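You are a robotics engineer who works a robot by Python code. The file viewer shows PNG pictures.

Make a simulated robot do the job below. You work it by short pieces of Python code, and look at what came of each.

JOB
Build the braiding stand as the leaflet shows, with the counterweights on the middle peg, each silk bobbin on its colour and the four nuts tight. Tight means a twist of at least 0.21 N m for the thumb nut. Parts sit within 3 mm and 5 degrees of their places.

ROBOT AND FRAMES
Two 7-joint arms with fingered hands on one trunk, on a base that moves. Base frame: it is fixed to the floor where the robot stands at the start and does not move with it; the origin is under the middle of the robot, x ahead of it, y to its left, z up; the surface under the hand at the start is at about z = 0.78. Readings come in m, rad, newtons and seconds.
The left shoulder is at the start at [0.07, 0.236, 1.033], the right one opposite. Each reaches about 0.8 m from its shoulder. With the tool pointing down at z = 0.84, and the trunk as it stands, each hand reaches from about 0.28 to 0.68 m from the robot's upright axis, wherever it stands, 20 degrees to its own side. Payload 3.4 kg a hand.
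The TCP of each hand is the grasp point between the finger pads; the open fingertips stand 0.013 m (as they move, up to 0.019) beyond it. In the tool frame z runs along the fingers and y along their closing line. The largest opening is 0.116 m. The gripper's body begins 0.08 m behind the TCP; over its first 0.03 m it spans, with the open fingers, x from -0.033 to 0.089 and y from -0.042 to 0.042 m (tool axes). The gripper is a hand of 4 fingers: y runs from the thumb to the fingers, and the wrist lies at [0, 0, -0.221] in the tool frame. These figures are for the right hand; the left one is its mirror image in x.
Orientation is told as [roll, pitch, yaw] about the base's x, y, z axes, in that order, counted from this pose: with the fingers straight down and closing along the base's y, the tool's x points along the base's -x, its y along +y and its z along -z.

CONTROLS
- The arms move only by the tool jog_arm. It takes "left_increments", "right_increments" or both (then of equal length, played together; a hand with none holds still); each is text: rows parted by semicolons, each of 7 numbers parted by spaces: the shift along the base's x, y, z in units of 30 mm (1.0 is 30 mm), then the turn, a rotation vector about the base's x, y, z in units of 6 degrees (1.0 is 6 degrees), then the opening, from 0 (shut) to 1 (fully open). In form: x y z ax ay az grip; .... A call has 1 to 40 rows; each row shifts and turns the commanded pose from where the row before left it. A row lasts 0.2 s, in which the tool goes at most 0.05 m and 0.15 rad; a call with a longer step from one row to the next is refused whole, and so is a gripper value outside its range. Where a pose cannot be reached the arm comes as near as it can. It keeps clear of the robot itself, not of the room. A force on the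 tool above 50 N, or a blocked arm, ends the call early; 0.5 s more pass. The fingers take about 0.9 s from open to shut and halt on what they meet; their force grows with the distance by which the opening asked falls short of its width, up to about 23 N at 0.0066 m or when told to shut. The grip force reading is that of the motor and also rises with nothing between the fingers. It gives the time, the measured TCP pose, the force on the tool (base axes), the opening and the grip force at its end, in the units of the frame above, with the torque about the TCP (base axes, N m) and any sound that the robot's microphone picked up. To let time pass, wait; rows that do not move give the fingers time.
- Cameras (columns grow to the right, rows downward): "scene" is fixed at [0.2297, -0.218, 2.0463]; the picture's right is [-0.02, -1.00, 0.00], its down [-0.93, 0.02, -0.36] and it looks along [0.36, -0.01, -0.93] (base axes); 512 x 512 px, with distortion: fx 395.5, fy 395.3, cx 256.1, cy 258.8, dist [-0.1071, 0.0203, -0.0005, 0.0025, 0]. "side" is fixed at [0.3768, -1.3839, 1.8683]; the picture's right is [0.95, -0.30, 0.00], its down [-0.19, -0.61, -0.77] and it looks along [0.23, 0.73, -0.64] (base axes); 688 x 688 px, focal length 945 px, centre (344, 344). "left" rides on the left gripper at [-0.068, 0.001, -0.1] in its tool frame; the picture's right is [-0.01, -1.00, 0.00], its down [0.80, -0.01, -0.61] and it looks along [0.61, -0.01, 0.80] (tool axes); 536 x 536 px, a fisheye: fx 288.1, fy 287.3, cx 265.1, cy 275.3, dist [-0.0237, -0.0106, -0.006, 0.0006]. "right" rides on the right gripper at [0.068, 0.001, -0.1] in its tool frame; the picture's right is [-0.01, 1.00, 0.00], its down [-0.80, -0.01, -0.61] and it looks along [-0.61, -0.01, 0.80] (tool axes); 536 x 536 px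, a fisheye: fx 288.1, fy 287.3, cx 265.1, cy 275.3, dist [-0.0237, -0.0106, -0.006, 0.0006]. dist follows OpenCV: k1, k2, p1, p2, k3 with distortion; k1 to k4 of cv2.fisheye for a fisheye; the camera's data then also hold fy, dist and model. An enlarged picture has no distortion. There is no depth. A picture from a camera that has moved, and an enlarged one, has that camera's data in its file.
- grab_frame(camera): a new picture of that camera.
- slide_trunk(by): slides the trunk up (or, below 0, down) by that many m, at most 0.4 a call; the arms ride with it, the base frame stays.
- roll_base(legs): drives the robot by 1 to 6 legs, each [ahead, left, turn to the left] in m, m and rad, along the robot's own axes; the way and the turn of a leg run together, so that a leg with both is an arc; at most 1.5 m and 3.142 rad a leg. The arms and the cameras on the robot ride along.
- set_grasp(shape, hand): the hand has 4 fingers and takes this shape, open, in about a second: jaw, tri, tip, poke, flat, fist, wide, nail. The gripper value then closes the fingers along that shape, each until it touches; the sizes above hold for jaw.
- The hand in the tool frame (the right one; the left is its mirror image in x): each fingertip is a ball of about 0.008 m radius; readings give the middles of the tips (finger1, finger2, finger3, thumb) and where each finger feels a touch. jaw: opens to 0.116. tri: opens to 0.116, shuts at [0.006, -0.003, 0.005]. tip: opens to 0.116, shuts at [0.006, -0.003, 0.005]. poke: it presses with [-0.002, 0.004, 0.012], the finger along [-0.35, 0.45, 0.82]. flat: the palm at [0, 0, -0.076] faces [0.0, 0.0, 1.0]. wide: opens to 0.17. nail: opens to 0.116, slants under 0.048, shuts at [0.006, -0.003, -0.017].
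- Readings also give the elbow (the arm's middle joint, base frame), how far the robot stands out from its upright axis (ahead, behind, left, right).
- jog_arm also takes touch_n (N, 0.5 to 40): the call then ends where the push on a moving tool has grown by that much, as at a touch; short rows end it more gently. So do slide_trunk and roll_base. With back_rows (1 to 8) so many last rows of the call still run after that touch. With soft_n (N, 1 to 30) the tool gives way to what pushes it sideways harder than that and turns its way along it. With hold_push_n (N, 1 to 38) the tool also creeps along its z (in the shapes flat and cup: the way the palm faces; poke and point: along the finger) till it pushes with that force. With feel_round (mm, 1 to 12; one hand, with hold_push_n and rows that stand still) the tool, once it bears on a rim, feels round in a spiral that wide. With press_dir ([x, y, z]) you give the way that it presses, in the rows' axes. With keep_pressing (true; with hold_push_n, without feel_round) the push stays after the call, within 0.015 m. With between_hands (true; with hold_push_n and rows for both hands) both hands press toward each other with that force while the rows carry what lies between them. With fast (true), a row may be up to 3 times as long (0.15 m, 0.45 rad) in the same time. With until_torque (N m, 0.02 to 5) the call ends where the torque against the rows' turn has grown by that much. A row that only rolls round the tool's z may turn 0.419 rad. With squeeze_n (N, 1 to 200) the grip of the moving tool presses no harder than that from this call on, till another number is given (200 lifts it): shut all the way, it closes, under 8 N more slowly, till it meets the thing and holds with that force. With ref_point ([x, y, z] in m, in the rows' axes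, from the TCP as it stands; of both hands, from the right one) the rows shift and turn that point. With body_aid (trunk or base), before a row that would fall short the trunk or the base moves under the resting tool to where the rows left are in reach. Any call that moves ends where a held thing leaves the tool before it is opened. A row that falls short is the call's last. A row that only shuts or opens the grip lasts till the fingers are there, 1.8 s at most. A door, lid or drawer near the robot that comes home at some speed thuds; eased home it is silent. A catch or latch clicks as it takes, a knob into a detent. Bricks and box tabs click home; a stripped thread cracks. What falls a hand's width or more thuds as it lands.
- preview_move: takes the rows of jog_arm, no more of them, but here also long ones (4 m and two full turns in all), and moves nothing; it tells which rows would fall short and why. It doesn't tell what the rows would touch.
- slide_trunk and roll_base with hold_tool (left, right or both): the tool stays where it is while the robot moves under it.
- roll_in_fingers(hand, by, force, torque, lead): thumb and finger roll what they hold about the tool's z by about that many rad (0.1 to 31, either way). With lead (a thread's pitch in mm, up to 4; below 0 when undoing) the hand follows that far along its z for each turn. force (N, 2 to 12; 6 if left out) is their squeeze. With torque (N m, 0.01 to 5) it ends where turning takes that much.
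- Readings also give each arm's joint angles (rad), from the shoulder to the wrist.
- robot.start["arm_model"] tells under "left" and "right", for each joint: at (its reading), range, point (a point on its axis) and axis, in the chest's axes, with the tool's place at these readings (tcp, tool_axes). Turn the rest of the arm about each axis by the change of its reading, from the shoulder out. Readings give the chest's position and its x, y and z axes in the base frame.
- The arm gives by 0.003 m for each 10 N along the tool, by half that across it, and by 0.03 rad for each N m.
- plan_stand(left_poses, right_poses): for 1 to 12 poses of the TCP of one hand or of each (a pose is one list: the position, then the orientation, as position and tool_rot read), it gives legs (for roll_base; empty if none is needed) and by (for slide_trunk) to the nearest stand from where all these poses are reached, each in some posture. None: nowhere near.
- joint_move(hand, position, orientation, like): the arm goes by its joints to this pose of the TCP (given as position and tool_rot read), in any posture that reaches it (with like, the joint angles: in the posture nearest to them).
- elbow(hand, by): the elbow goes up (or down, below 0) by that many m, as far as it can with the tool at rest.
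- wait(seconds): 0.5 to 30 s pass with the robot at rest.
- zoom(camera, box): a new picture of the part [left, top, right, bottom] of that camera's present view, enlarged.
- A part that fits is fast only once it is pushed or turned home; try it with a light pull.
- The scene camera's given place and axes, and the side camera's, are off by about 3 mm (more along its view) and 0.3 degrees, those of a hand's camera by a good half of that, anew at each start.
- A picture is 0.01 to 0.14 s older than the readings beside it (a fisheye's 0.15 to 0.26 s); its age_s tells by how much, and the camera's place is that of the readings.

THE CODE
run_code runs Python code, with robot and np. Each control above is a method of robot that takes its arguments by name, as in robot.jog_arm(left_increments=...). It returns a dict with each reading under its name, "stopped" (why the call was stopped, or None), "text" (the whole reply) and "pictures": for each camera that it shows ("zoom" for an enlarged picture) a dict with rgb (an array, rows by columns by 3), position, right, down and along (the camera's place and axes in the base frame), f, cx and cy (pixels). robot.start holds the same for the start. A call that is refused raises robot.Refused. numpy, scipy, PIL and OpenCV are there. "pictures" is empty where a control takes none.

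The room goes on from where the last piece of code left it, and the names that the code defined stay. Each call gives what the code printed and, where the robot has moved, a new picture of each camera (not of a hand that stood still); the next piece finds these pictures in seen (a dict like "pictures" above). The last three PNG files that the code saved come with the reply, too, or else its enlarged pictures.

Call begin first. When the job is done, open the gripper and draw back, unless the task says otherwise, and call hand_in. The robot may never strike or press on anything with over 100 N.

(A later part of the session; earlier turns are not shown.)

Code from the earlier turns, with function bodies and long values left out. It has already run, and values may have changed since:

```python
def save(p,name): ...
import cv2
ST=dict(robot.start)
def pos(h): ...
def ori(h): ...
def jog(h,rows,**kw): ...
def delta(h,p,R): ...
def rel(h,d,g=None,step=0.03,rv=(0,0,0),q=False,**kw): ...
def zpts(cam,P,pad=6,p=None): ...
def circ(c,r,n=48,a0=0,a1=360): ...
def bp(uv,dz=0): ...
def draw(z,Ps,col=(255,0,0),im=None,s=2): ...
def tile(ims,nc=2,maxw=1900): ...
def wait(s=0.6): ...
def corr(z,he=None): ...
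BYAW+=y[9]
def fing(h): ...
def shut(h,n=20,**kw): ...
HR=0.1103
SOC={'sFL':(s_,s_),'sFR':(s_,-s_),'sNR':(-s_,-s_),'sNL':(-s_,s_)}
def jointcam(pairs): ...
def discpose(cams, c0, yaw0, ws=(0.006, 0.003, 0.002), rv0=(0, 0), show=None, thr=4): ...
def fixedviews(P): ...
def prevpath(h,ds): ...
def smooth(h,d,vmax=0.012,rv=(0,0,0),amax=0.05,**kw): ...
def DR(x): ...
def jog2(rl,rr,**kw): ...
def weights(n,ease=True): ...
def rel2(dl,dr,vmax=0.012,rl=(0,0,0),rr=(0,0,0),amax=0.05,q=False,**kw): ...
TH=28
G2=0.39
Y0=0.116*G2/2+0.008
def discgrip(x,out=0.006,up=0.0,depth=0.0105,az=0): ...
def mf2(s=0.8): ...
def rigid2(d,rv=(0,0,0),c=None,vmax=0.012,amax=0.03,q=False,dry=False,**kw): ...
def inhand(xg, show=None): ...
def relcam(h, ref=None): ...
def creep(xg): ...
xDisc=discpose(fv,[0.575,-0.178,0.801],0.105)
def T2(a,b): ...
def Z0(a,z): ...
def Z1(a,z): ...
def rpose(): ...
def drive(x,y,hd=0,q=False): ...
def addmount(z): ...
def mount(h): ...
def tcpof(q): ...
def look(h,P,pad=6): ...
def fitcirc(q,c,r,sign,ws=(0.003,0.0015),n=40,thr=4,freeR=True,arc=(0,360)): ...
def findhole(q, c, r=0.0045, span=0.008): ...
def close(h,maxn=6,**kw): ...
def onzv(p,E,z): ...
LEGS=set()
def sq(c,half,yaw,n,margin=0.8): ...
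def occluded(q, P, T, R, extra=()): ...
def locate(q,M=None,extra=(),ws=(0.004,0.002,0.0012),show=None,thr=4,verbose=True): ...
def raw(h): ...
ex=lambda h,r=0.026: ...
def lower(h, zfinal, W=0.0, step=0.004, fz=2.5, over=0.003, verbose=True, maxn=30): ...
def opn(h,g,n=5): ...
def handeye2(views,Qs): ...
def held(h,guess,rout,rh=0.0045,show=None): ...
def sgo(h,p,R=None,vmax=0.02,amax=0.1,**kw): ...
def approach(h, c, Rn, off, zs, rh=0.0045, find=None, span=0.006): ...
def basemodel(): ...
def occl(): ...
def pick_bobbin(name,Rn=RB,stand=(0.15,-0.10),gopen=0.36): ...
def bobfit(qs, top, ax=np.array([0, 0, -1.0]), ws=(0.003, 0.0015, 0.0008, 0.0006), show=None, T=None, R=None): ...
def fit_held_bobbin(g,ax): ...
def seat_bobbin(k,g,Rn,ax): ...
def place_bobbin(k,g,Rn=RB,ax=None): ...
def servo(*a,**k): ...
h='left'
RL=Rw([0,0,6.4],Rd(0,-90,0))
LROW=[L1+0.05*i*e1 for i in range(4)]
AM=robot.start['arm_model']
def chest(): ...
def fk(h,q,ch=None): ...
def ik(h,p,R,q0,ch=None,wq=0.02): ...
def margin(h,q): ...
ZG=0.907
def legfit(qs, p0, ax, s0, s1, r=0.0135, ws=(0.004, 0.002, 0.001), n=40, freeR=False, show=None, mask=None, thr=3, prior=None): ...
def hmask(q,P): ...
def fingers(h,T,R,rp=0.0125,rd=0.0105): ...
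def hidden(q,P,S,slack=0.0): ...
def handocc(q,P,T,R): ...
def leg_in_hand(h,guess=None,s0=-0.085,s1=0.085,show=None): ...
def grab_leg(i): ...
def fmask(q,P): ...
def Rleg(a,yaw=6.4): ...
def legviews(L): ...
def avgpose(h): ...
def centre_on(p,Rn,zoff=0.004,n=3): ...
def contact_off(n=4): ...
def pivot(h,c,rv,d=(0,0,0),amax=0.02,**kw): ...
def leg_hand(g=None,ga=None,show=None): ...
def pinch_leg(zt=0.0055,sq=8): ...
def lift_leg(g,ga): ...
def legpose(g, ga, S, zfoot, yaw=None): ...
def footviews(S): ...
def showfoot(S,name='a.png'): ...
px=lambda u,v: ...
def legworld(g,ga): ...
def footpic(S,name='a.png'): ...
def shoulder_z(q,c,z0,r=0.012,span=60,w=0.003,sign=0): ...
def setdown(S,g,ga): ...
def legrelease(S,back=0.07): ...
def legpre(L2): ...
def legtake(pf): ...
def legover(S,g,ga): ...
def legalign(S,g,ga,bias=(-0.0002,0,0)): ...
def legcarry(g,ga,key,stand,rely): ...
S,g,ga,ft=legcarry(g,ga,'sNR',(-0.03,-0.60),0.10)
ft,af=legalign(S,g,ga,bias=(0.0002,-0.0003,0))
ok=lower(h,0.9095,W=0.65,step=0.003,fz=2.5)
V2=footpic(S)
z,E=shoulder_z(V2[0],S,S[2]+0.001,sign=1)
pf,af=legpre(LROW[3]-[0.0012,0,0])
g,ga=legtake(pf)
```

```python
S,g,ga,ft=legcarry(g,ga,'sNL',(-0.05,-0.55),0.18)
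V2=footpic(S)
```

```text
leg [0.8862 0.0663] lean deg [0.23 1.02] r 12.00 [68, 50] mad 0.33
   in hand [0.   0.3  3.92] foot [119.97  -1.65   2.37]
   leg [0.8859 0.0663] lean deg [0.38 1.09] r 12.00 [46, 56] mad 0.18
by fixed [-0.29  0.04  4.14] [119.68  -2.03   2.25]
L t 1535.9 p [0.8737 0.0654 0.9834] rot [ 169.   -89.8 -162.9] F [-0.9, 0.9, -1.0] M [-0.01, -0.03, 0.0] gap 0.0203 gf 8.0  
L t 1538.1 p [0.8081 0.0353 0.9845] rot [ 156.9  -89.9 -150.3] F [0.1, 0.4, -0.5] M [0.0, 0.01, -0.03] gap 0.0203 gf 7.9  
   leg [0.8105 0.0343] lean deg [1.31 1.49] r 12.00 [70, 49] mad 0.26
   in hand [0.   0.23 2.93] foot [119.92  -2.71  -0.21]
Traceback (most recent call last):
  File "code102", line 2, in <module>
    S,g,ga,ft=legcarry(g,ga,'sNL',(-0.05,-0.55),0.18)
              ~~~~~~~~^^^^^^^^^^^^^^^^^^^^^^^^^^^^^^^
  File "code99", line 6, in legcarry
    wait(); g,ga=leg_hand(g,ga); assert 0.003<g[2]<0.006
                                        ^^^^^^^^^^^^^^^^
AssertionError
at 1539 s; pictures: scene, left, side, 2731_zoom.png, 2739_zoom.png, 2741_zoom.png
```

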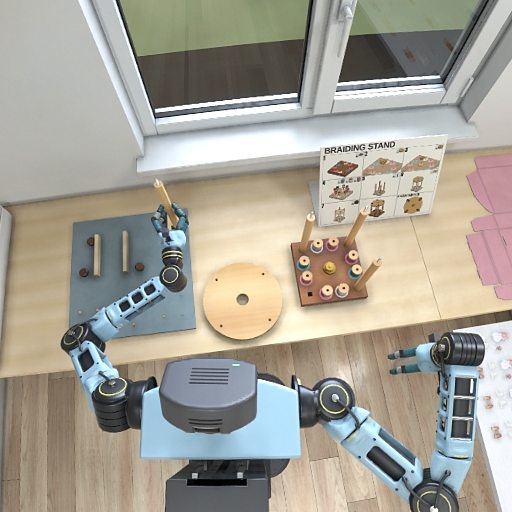

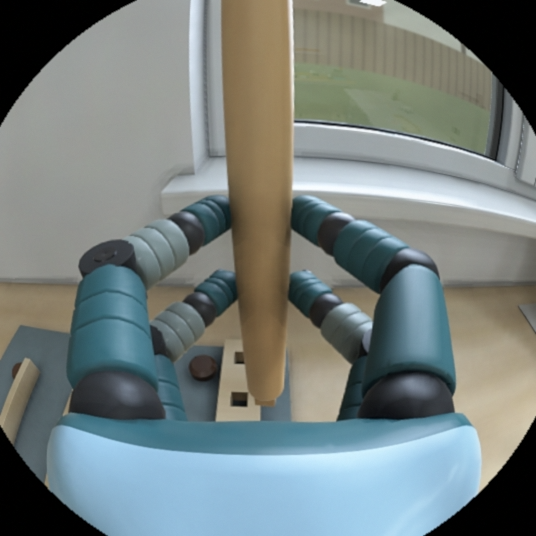

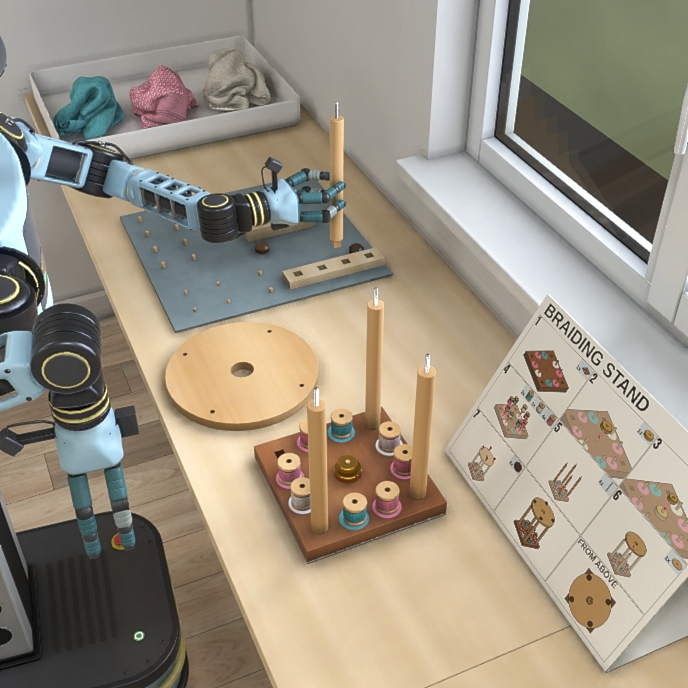

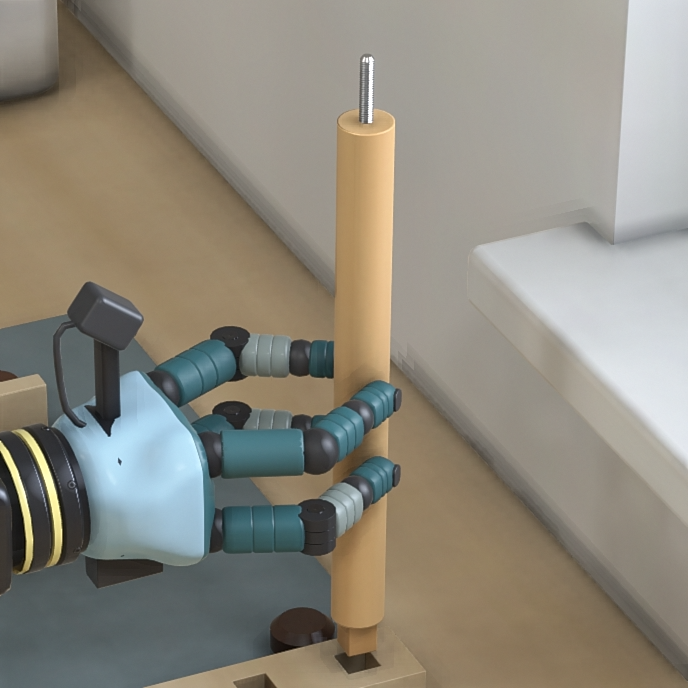

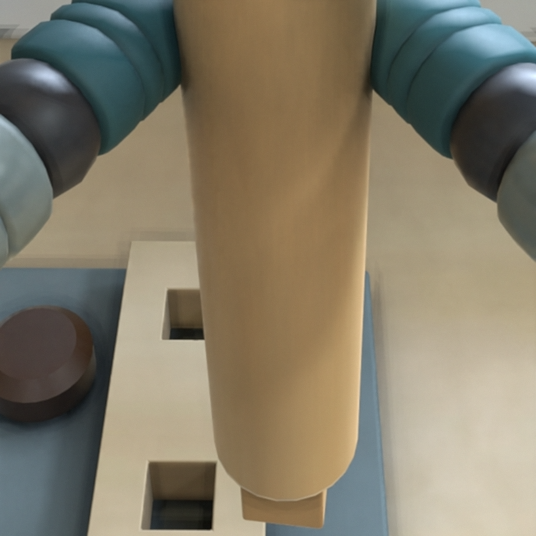

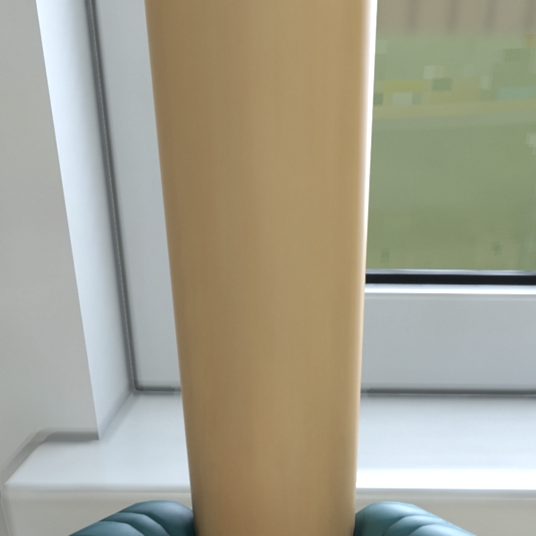

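```python
SR=np.array([0.8368,0.0605,0.806])
p,R=legpose(g,ga,SR,0.8125,yaw=6.4+4.5)
dp,drv=delta(h,p,R); r=smooth(h,dp,0.012,rv=np.degrees(drv),squeeze_n=4.5)
wait(0.5); g,ga=leg_hand(g,ga); fing(h); ft,af=legworld(g,ga); print((SR-ft)*1e3)
V2=footpic(SR)
```

```text
L t 1541.0 p [0.8333 0.0594 0.9312] rot [ 118.   -89.6 -107.5] F [0.1, -0.4, -0.8] M [0.04, 0.0, -0.01] gap 0.0206 gf 4.2  
   leg [0.836  0.0585] lean deg [0.27 1.45] r 12.00 [67, 50] mad 0.23
   in hand [0.   0.13 3.15] foot [119.94  -3.39   1.7 ]
   tips [[-0.0187, 0.0186, 0.004], [0.0191, 0.0185, 0.0048], [0.0188, -0.0174, 0.0057], [-0.0186, -0.0171, 0.0043]] touch [[-0.0186, 0.0124, 0.0046], [0.0179, 0.0107, 0.0049], [0.0191, -0.0119, 0.0032], [-0.0189, -0.0114, 0.0038]] gap 0.0206 gf 4.4
   leg [0.836  0.0593] lean deg [0.07 1.49] r 12.00 [44, 58] mad 0.18
[ 0.9029  4.3015 -5.3449]
at 1542 s; pictures: scene, left, side, a.png
```

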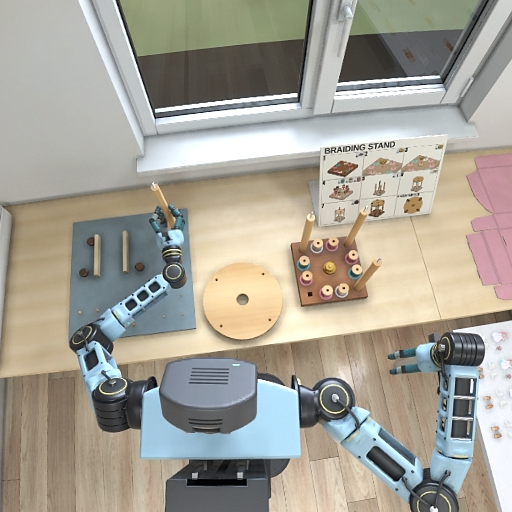

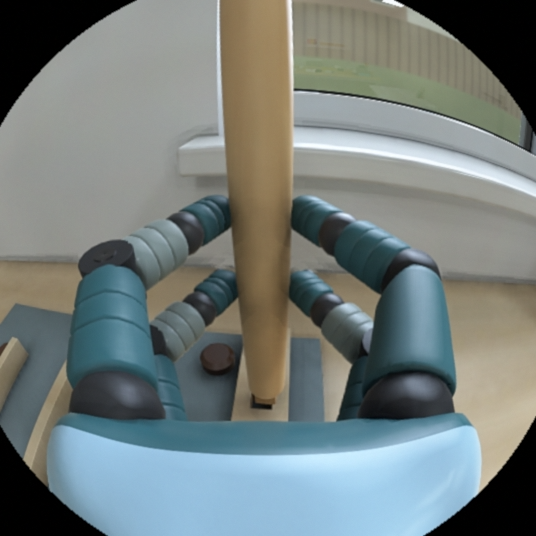

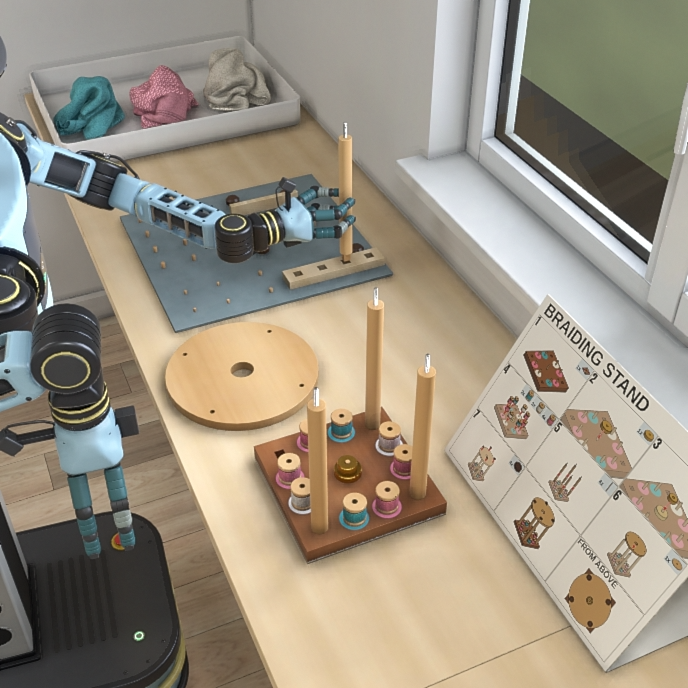

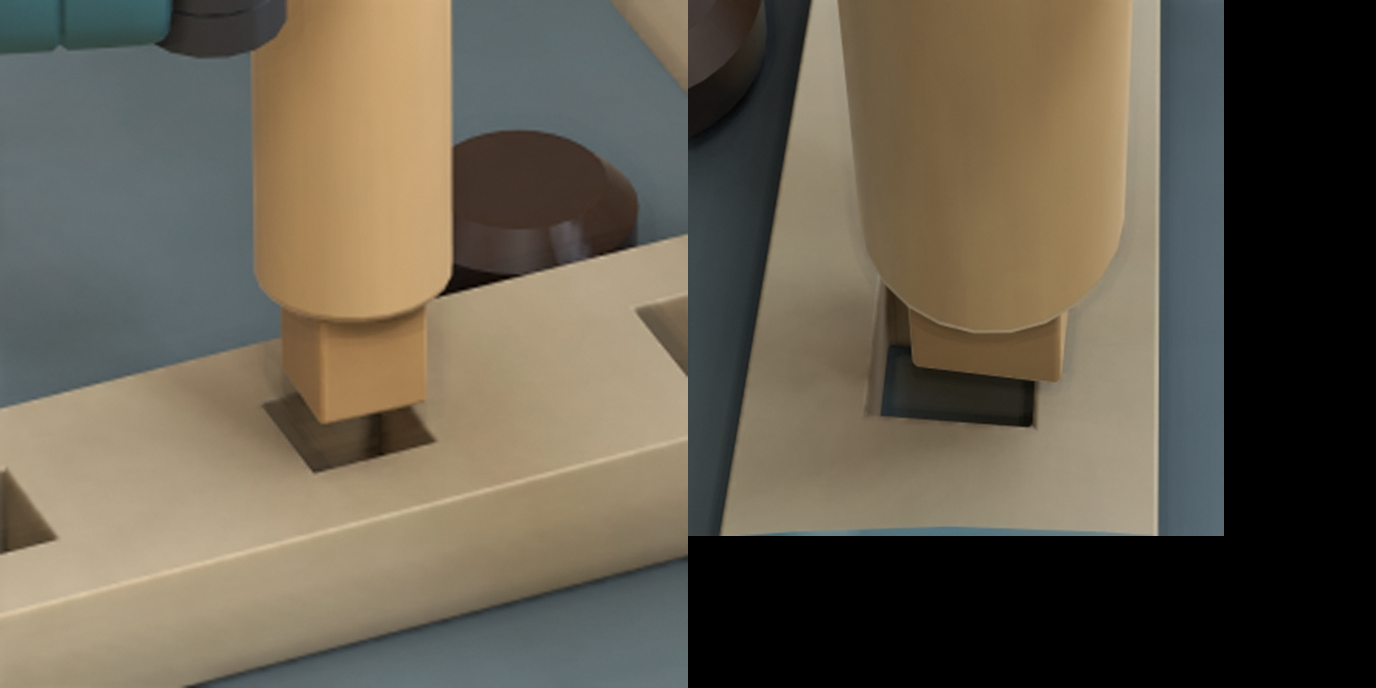

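```python
print(ST['left_joint angles'])
pivot(h,ft,np.degrees(np.cross(af,[0,0,1.]))+[0,0,2],d=np.r_[(SR-ft)[:2],-0.001])
for k in range(4):
    wait(0.5); ft,af=legworld(g,ga); e=SR-ft; print('err',(e*1e3).round(2))
    if np.linalg.norm(e[:2])<0.0008: break
    rel(h,[e[0]*0.7,e[1]*0.7,0],q=True)
g,ga=leg_hand(g,ga); print(ST['left_joint angles'])
V2=footpic(SR)
```

```text
[0.693, 0.642, -1.086, 1.676, 2.436, 1.065, 0.049]
L t 1542.4 p [0.8328 0.0602 0.932 ] rot [ 115.5  -88.3 -102.6] F [-0.8, 0.6, -0.8] M [0.02, -0.02, 0.01] gap 0.0206 gf 4.0  
   leg [0.836 0.061] lean deg [-0.28  0.13] r 12.00 [44, 55] mad 0.16
err [ 0.23 -0.24 -6.05]
   leg [0.8358 0.0588] lean deg [-0.04  0.1 ] r 12.00 [68, 51] mad 0.26
   in hand [0.   0.14 3.13] foot [119.94  -3.35   1.61]
[0.693, 0.616, -1.089, 1.655, 2.416, 1.105, 0.031]
at 1543 s; pictures: scene, left, side, a.png
```

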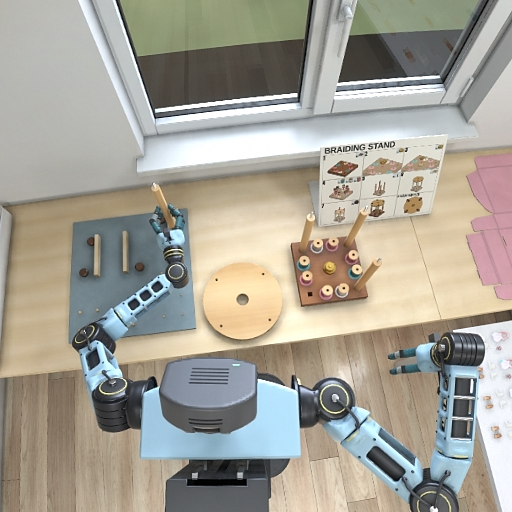

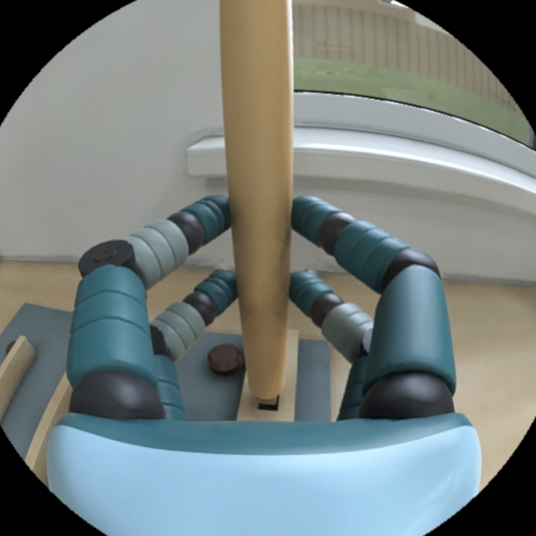

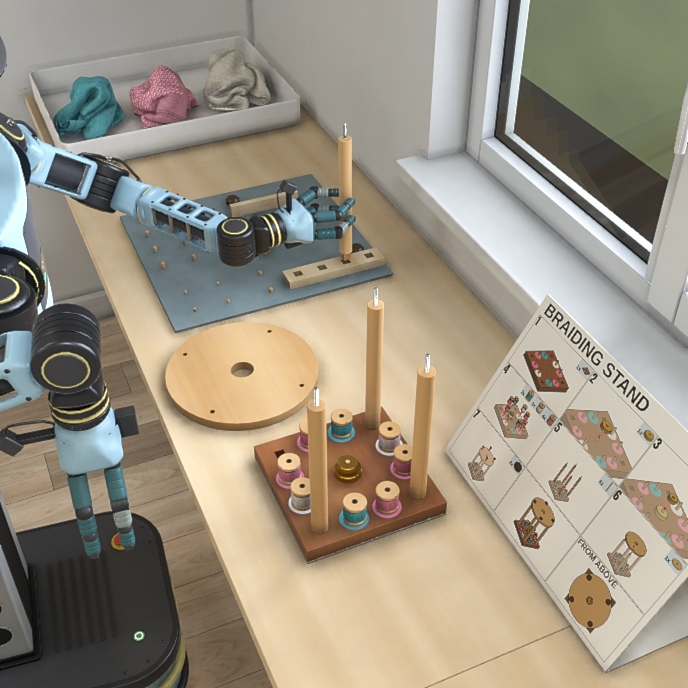

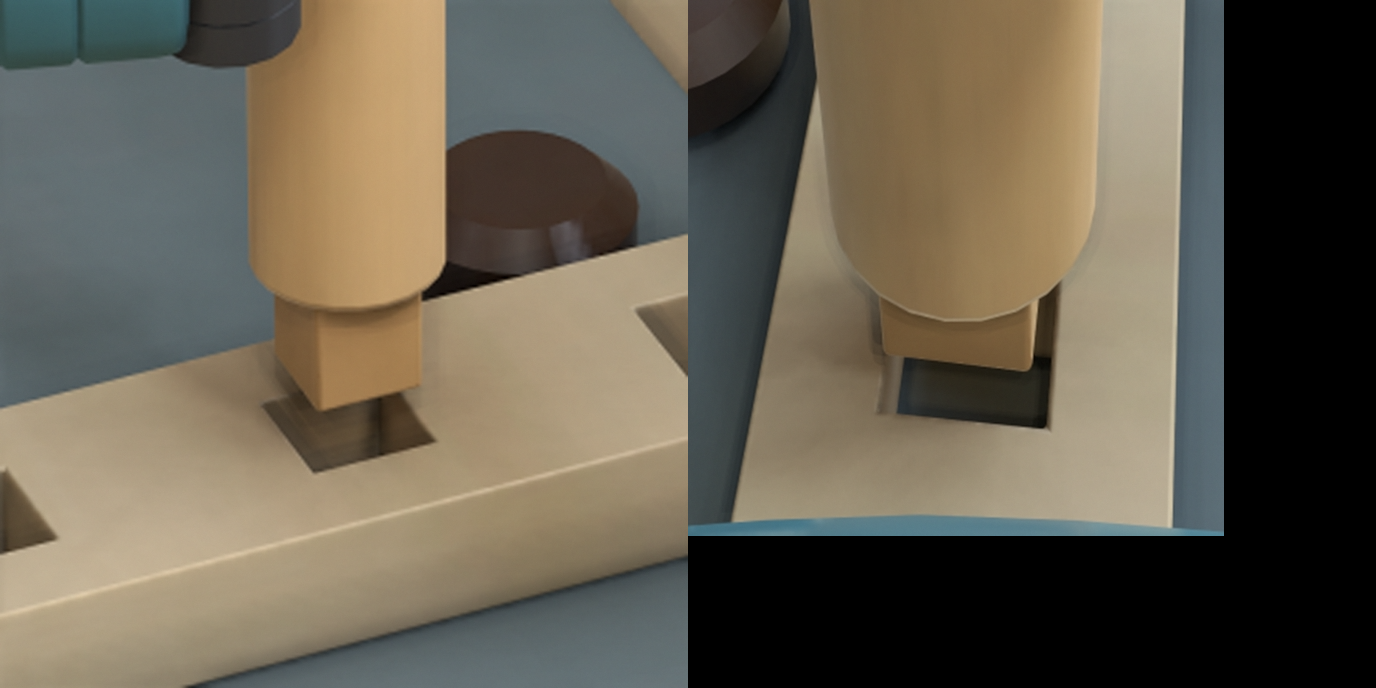

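```python
rel(h,[0,-0.0005,0],q=True)
ok=lower(h,0.907,W=0.65,step=0.004,fz=2.0); print(ok,pos(h))
assert ok
opn(h,0.42); wait()
L=np.r_[SR[:2],ZG]; pf,af,_=legfit(legviews(L),L,np.array([0,0,1.]),-0.095,0.135,r=0.012,mask=fmask)
centre_on(pf+[0,0,0.008],RL,zoff=0.0055,n=2)
g,ga=pinch_leg(0.0052)
save(raw(h)['rgb'],'a.png')
```

```text
z-left 20.4 [-0.09  0.31 -0.84]
   z-left 17.1 [ 0.33 -0.42 -0.58]
   z-left 11.7 [-0.1   0.26 -0.87]
   z-left 7.5 [ 0.25  0.28 -0.86]
   z-left 3.8 [ 0.09  0.37 -0.69]
   z-left 2.4 [-0.08  0.44 -0.89]
   z-left 2.9 [ 0.11  0.17 -0.98]
   z-left 2.0 [-0.17 -0.45 -0.41]
   z-left -1.0 [ 0.28 -0.13  1.21]
   z-left -1.2 [-0.05 -0.01  1.91]
True [0.8332 0.0613 0.9058]
   leg [0.8364 0.061 ] lean deg [0.03 0.  ] r 12.00 [77, 59] mad 0.23
   move [-2.9 -0.4  9.7] [-1.66  0.51 -6.4 ]
   move [0.9 0.6 0.7] [-0.31 -0.17  0.03]
   leg [0.8382 0.0596] lean deg [ 0.27 -0.07] r 12.00 [83, 60] mad 0.27
   in hand [ 0.   -0.37  5.6 ] foot [120.    -1.04   5.48]
   tips [[-0.0192, 0.018, 0.0053], [0.02, 0.018, 0.0046], [0.019, -0.0175, 0.0052], [-0.0191, -0.0164, 0.0037]] touch [[-0.019, 0.0129, 0.0052], [0.0182, 0.0117, 0.0049], [0.0188, -0.011, 0.0048], [-0.0184, -0.011, 0.0052]] gap 0.0203 gf 7.9
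   contact ahead of tip centres (mm) [-0.2  0.4 -0.6  1.2] tips z [0.0053, 0.0046, 0.0052, 0.0037]
   leg [0.8378 0.0607] lean deg [0.01 0.35] r 12.00 [69, 48] mad 0.26
   in hand [0.   0.76 5.35] foot [119.99  -0.75   5.6 ]
at 1569 s; pictures: scene, left, side, a.png
```

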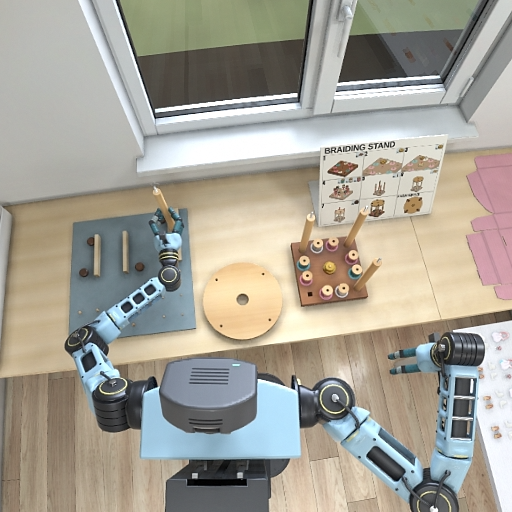

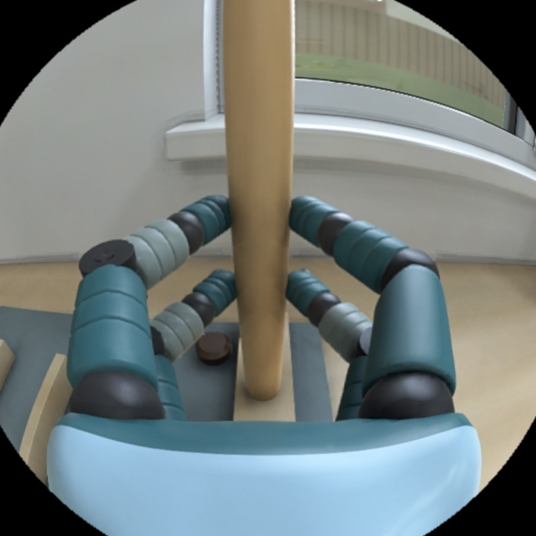

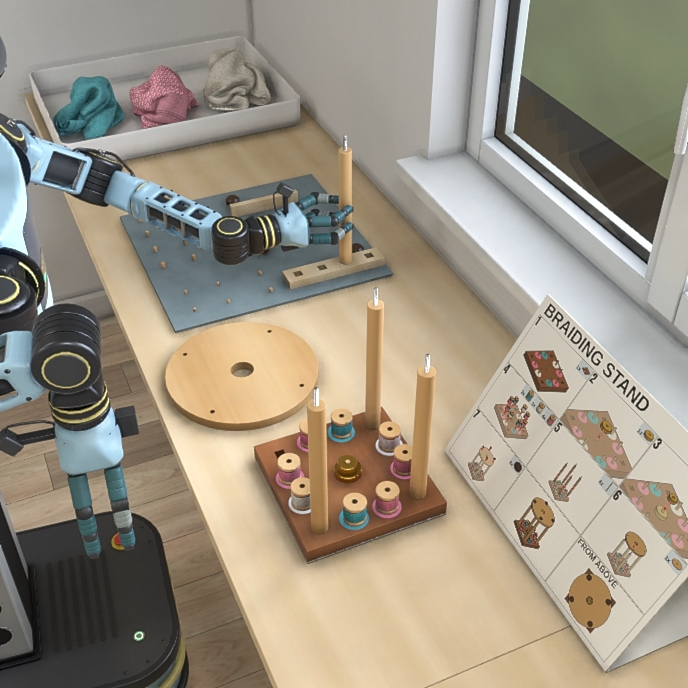

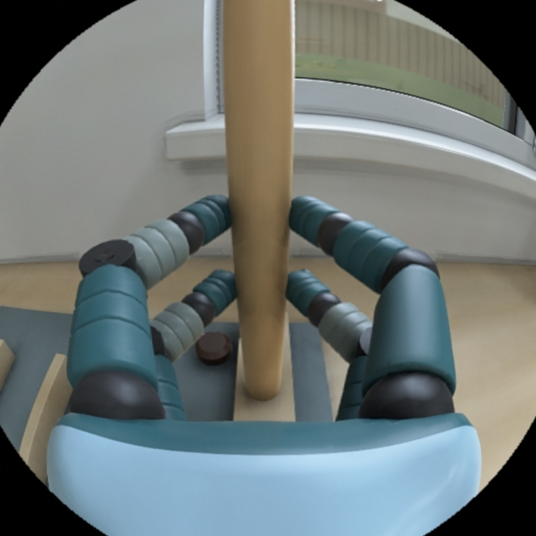

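```python
FD=0.12+pos(h)[2]-0.906; print(FD)
def legpose(g,ga,S,zfoot,yaw=None):
    yaw=np.degrees(BYAW) if yaw is None else yaw
    Rw_=Rleg([0,0,1.],yaw); x=-ga/np.linalg.norm(ga); z=np.array([0,0,1.]); z=z-x*(z@x); z/=np.linalg.norm(z); Rh=np.c_[x,np.cross(z,x),z]
    R=Rw_@Rh.T
    return np.array([S[0],S[1],zfoot])-R@(g-ga*FD),R
def legworld(g,ga):
    T,Rh=pos(h),ori(h)
    Vs=legviews(T+Rh@g); pf,af,_=legfit(Vs,T+Rh@g,Rh@ga,-0.095,0.125,r=0.012,mask=fmask)
    return pf-af*FD,af
jog(h,[[0,0,0,0,0,0,0]]*2,squeeze_n=6.5)
g,ga=lift_leg(g,ga); assert 0.0033<g[2]<0.0065
sgo(h,pos(h)+[-0.01,0,0.05],RL,vmax=0.008)
rp=rpose(); sgo(h,np.array([rp[0]+0.635,rp[1]+0.18,pos(h)[2]]),RL,vmax=0.012)
wait(); g,ga=leg_hand(g,ga); assert 0.003<g[2]<0.0065
drive(-0.03,-0.25); drive(-0.05,-0.55)
S=bp(SOC['sNL']); print(S,pos(h))
g,ga=legover(S,g,ga); ft,af=legalign(S,g,ga,bias=(0.0002,-0.0002,0))
V2=footpic(S)
```

```text
0.12929999999999986
   leg [0.8365 0.061 ] lean deg [0.64 0.02] r 12.00 [67, 51] mad 0.28
   in hand [0.   0.48 5.49] foot [119.99  -0.01   4.35]
L t 1575.7 p [0.8219 0.0615 0.9935] rot [-132.2  -89.8  138.5] F [0.7, 0.1, -1.3] M [-0.05, 0.01, 0.0] gap 0.0194 gf 6.6  
L t 1576.9 p [0.8108 0.0333 0.9935] rot [-130.7  -89.9  137. ] F [0.5, -0.7, -0.5] M [0.01, -0.04, 0.0] gap 0.0194 gf 6.2  
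   leg [0.8165 0.0344] lean deg [0.17 0.25] r 12.00 [69, 49] mad 0.23
   in hand [0.   0.46 5.61] foot [120.     0.26   4.77]
robot [-0.0416 -0.2494 -0.01  ] 
robot [-0.0472 -0.5479 -0.006 ] 
[ 0.5851 -0.4     0.8083] [ 0.5886 -0.372   0.993 ]
L t 1583.5 p [ 0.5795 -0.4027  0.9928] rot [-179.3  -89.8 -174.4] F [-0.5, 0.8, -1.0] M [0.02, -0.01, -0.01] gap 0.0193 gf 6.7  
   leg [ 0.5849 -0.4025] lean deg [0.05 0.1 ] r 12.00 [68, 50] mad 0.28
   in hand [0.   0.46 5.81] foot [120.     0.38   5.05]
L t 1586.3 p [ 0.5796 -0.4019  0.9454] rot [ 124.   -89.5 -117.7] F [0.4, 0.0, 0.0] M [-0.02, -0.01, -0.01] gap 0.0193 gf 6.4  
   leg [ 0.5846 -0.4016] lean deg [-0.07 -0.39] r 12.00 [49, 56] mad 0.17
L t 1587.6 p [ 0.5786 -0.4     0.9413] rot [-160.7  -89.6  167. ] F [-0.4, -0.8, -1.4] M [-0.02, -0.01, -0.02] gap 0.0193 gf 6.4  
   leg [ 0.585  -0.3993] lean deg [-0.14  0.21] r 12.00 [50, 54] mad 0.19
err [ 0.01 -0.4  -3.91]
at 1588 s; pictures: scene, right, left, side, a.png
```

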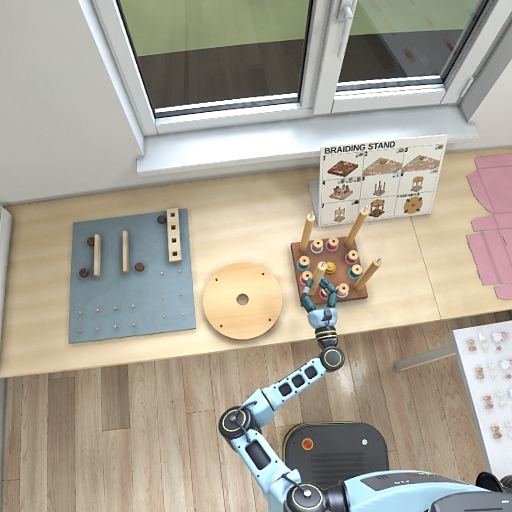

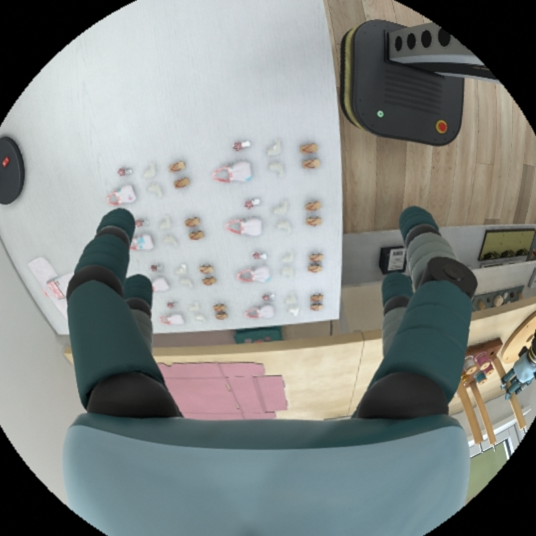

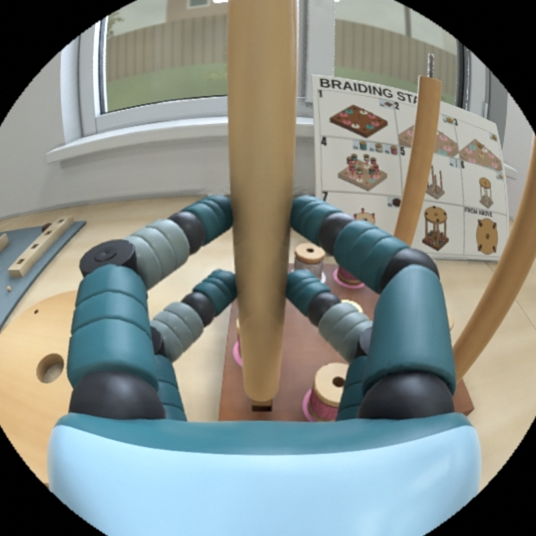

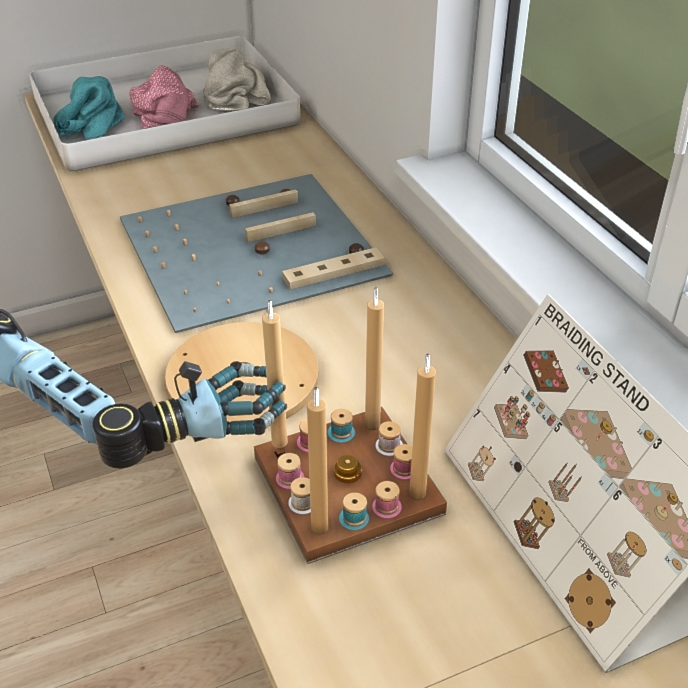

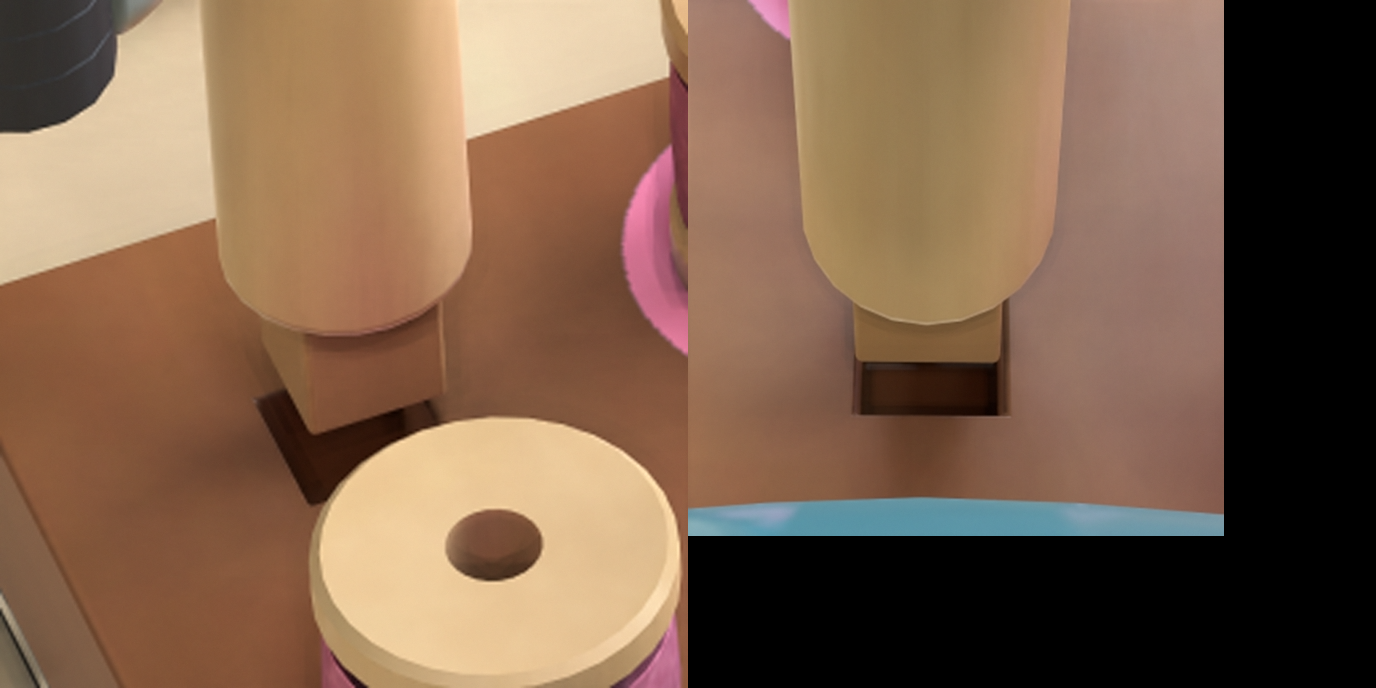

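```python
rel(h,[0,-0.0003,0],q=True)
ok=lower(h,0.9095+FD-0.12-0.0005,W=0.65,step=0.003,fz=2.5); print(ok,pos(h))
g,ga=leg_hand(g,ga); V2=footpic(S); z,E=shoulder_z(V2[0],S,S[2]+0.001,sign=1); print('shoulder z',z,'board',S[2])
assert ok
setdown(S,g,ga); legrelease(S,0.08); LEGS.add('sNL')
V2=footpic(S)
```

```text
z-left 19.8 [ 0.14  0.28 -0.79]
   z-left 17.2 [ 0.17 -0.05 -0.53]
   z-left 14.4 [ 0.04 -0.14 -0.57]
   z-left 11.7 [-0.18 -0.27 -1.16]
   z-left 9.2 [ 0.03  0.36 -0.72]
   z-left 6.2 [-0.52 -0.3  -0.48]
   z-left 3.5 [-0.43  0.25 -0.77]
   z-left 2.0 [ 0.25 -0.13 -0.9 ]
   z-left 0.5 [ 0.39  0.15 -0.72]
   z-left 0.3 [ 0.14  0.4  -0.84]
   z-left -2.4 [-0.01  0.11 -0.62]
   z-left -2.8 [ 0.02 -0.5   5.14]
True [ 0.5788 -0.4001  0.9155]
   leg [ 0.5846 -0.3997] lean deg [0.1  0.18] r 12.00 [69, 47] mad 0.25
   in hand [0.   0.44 5.76] foot [119.99   0.5    4.25]
shoulder z 0.8093864983786906 board 0.8083184603927703
   leg [ 0.5851 -0.3991] lean deg [-0.07  0.2 ] r 12.00 [46, 57] mad 0.19
  err at grip [  0.01  -0.72 -77.92]
   leg [ 0.5854 -0.3995] lean deg [ 0.11 -0.04] r 12.00 [50, 57] mad 0.20
  err at grip [ -0.25  -0.45 -77.84]
  down [ 0.5796 -0.4     0.9176] [-0.56  0.75  5.46]
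L t 1614.2 p [ 0.5004 -0.4082  0.9139] rot [-177.4  -89.6 -176.3] F [0.7, -0.7, 0.6] M [-0.03, 0.0, 0.02] gap 0.0487 gf 0.1  
   leg [ 0.5854 -0.3993] lean deg [0.08 0.02] r 12.00 [77, 78] mad 0.20
  leg off socket [0.3  0.66 0.  ]
at 1615 s; pictures: scene, left, side, a.png
```

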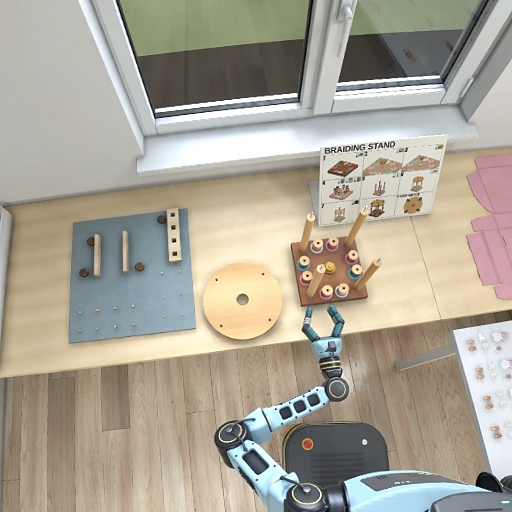

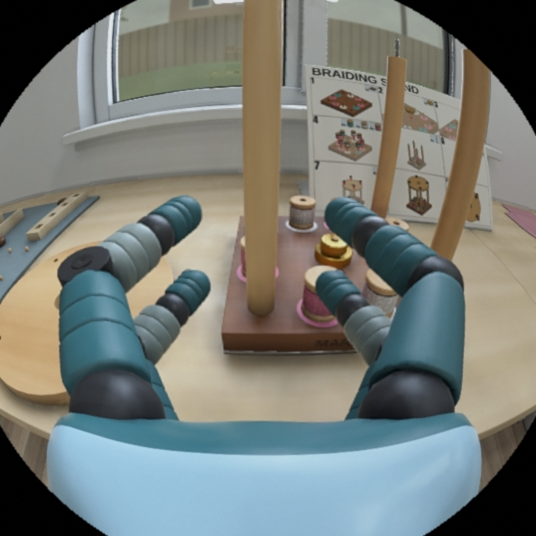

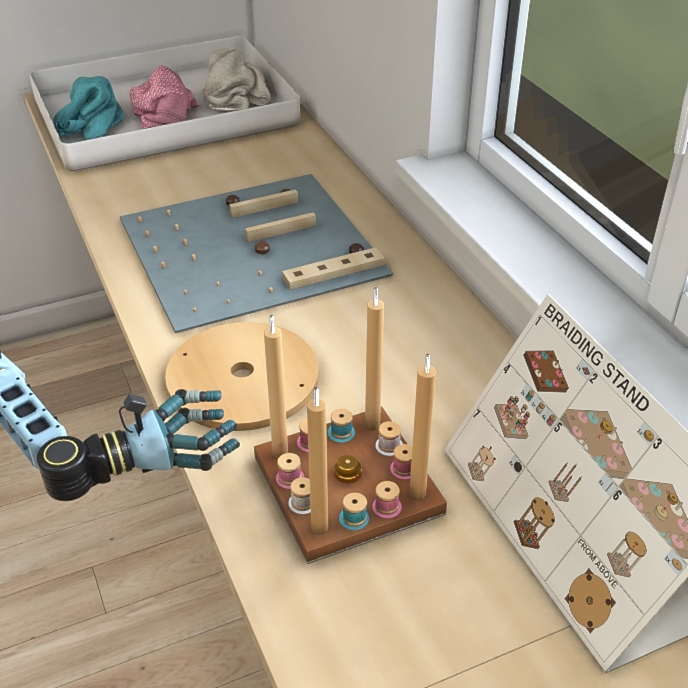

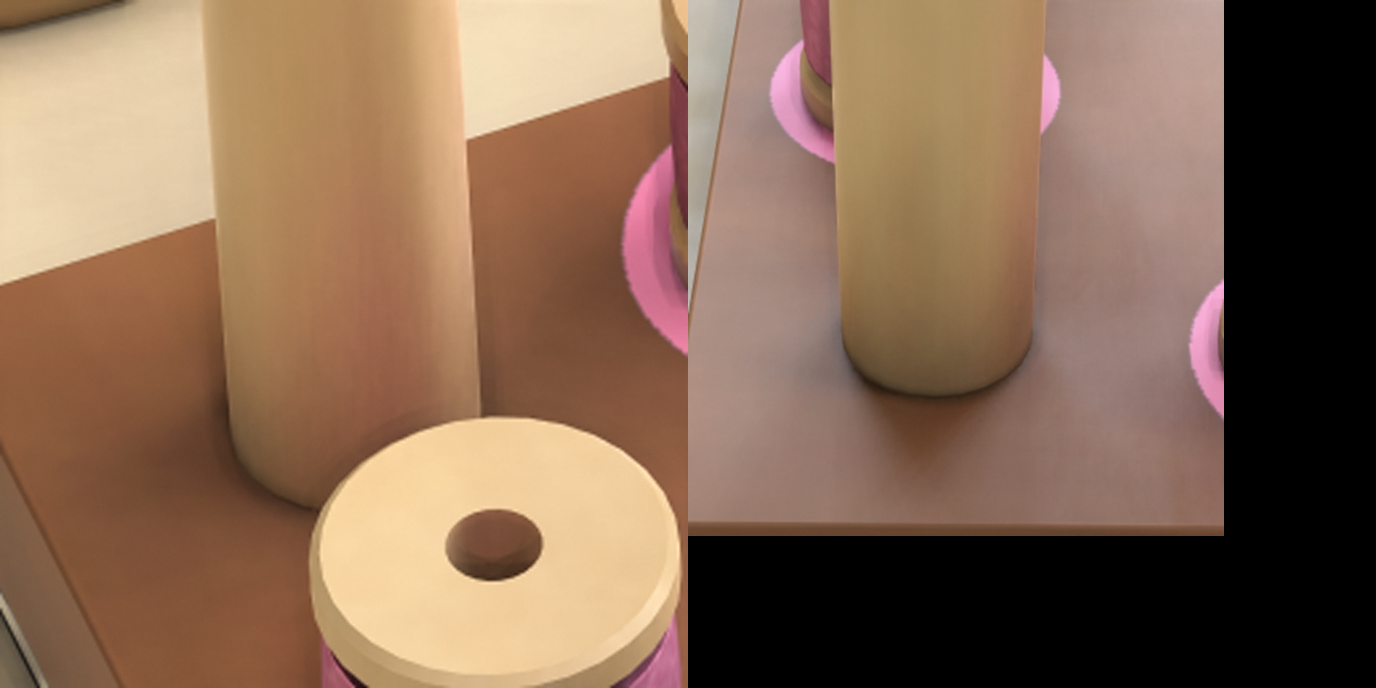

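```python
print(TH,G2,xDisc)
print(np.array(AM['left']['range']).round(2).tolist(),np.array(AM['right']['range']).round(2).tolist())
```

```text
28 0.39 [ 0.5746 -0.1803  0.798   0.002   0.0023  0.1094]
[[-1.15, 2.97], [-0.4, 2.57], [-2.57, 2.57], [0.03, 2.51], [-2.86, 2.86], [-2.01, 2.01], [-3.0, 3.0]] [[-1.15, 2.97], [-0.4, 2.57], [-2.57, 2.57], [0.03, 2.51], [-2.86, 2.86], [-2.01, 2.01], [-3.0, 3.0]]
at 1615 s; pictures: none, as the robot has not moved
```

```python
print(Y0,HR)
STUD={}; VV=[]
for k in SOC:
    L=bp(SOC[k],0.10); pf,af,_=legfit(legviews(L),L,np.array([0,0,1.]),-0.06,0.135,r=0.012,mask=fmask)
    STUD[k]=pf+af*(1.078-pf[2]); print(k,STUD[k],((STUD[k]-bp(SOC[k]))[:2]*1e3).round(2))
    t_=STUD[k]-[0,0,0.03]
    for c in('side','scene'):
        q=corr(zpts(c,np.vstack([circ(t_,0.016)[0],circ(t_+[0,0,0.032],0.016)[0]]))); VV.append(cv2.resize(draw(q,np.vstack([circ(t_,0.012)[0],circ(t_+[0,0,0.03],0.002,8)[0]]),s=1),(470,470)))
save(tile(VV,4),'a.png')
```

```text
0.03062 0.1103
   leg [ 0.7401 -0.3833] lean deg [ 0.13 -0.01] r 12.00 [80, 80] mad 0.35
sFL [ 0.7404 -0.3833  1.078 ] [ 0.25 -0.19]
   leg [ 0.757  -0.5383] lean deg [0.13 0.03] r 12.00 [76, 79] mad 0.50
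sFR [ 0.7574 -0.5382  1.078 ] [ 0.36 -0.03]
   leg [ 0.6024 -0.5555] lean deg [0.06 0.01] r 12.00 [80, 80] mad 0.25
sNR [ 0.6025 -0.5555  1.078 ] [ 0.56 -0.4 ]
   leg [ 0.5854 -0.3995] lean deg [0.1  0.03] r 12.00 [77, 80] mad 0.30
sNL [ 0.5857 -0.3994  1.078 ] [0.56 0.6 ]
at 1615 s; pictures: a.png
```

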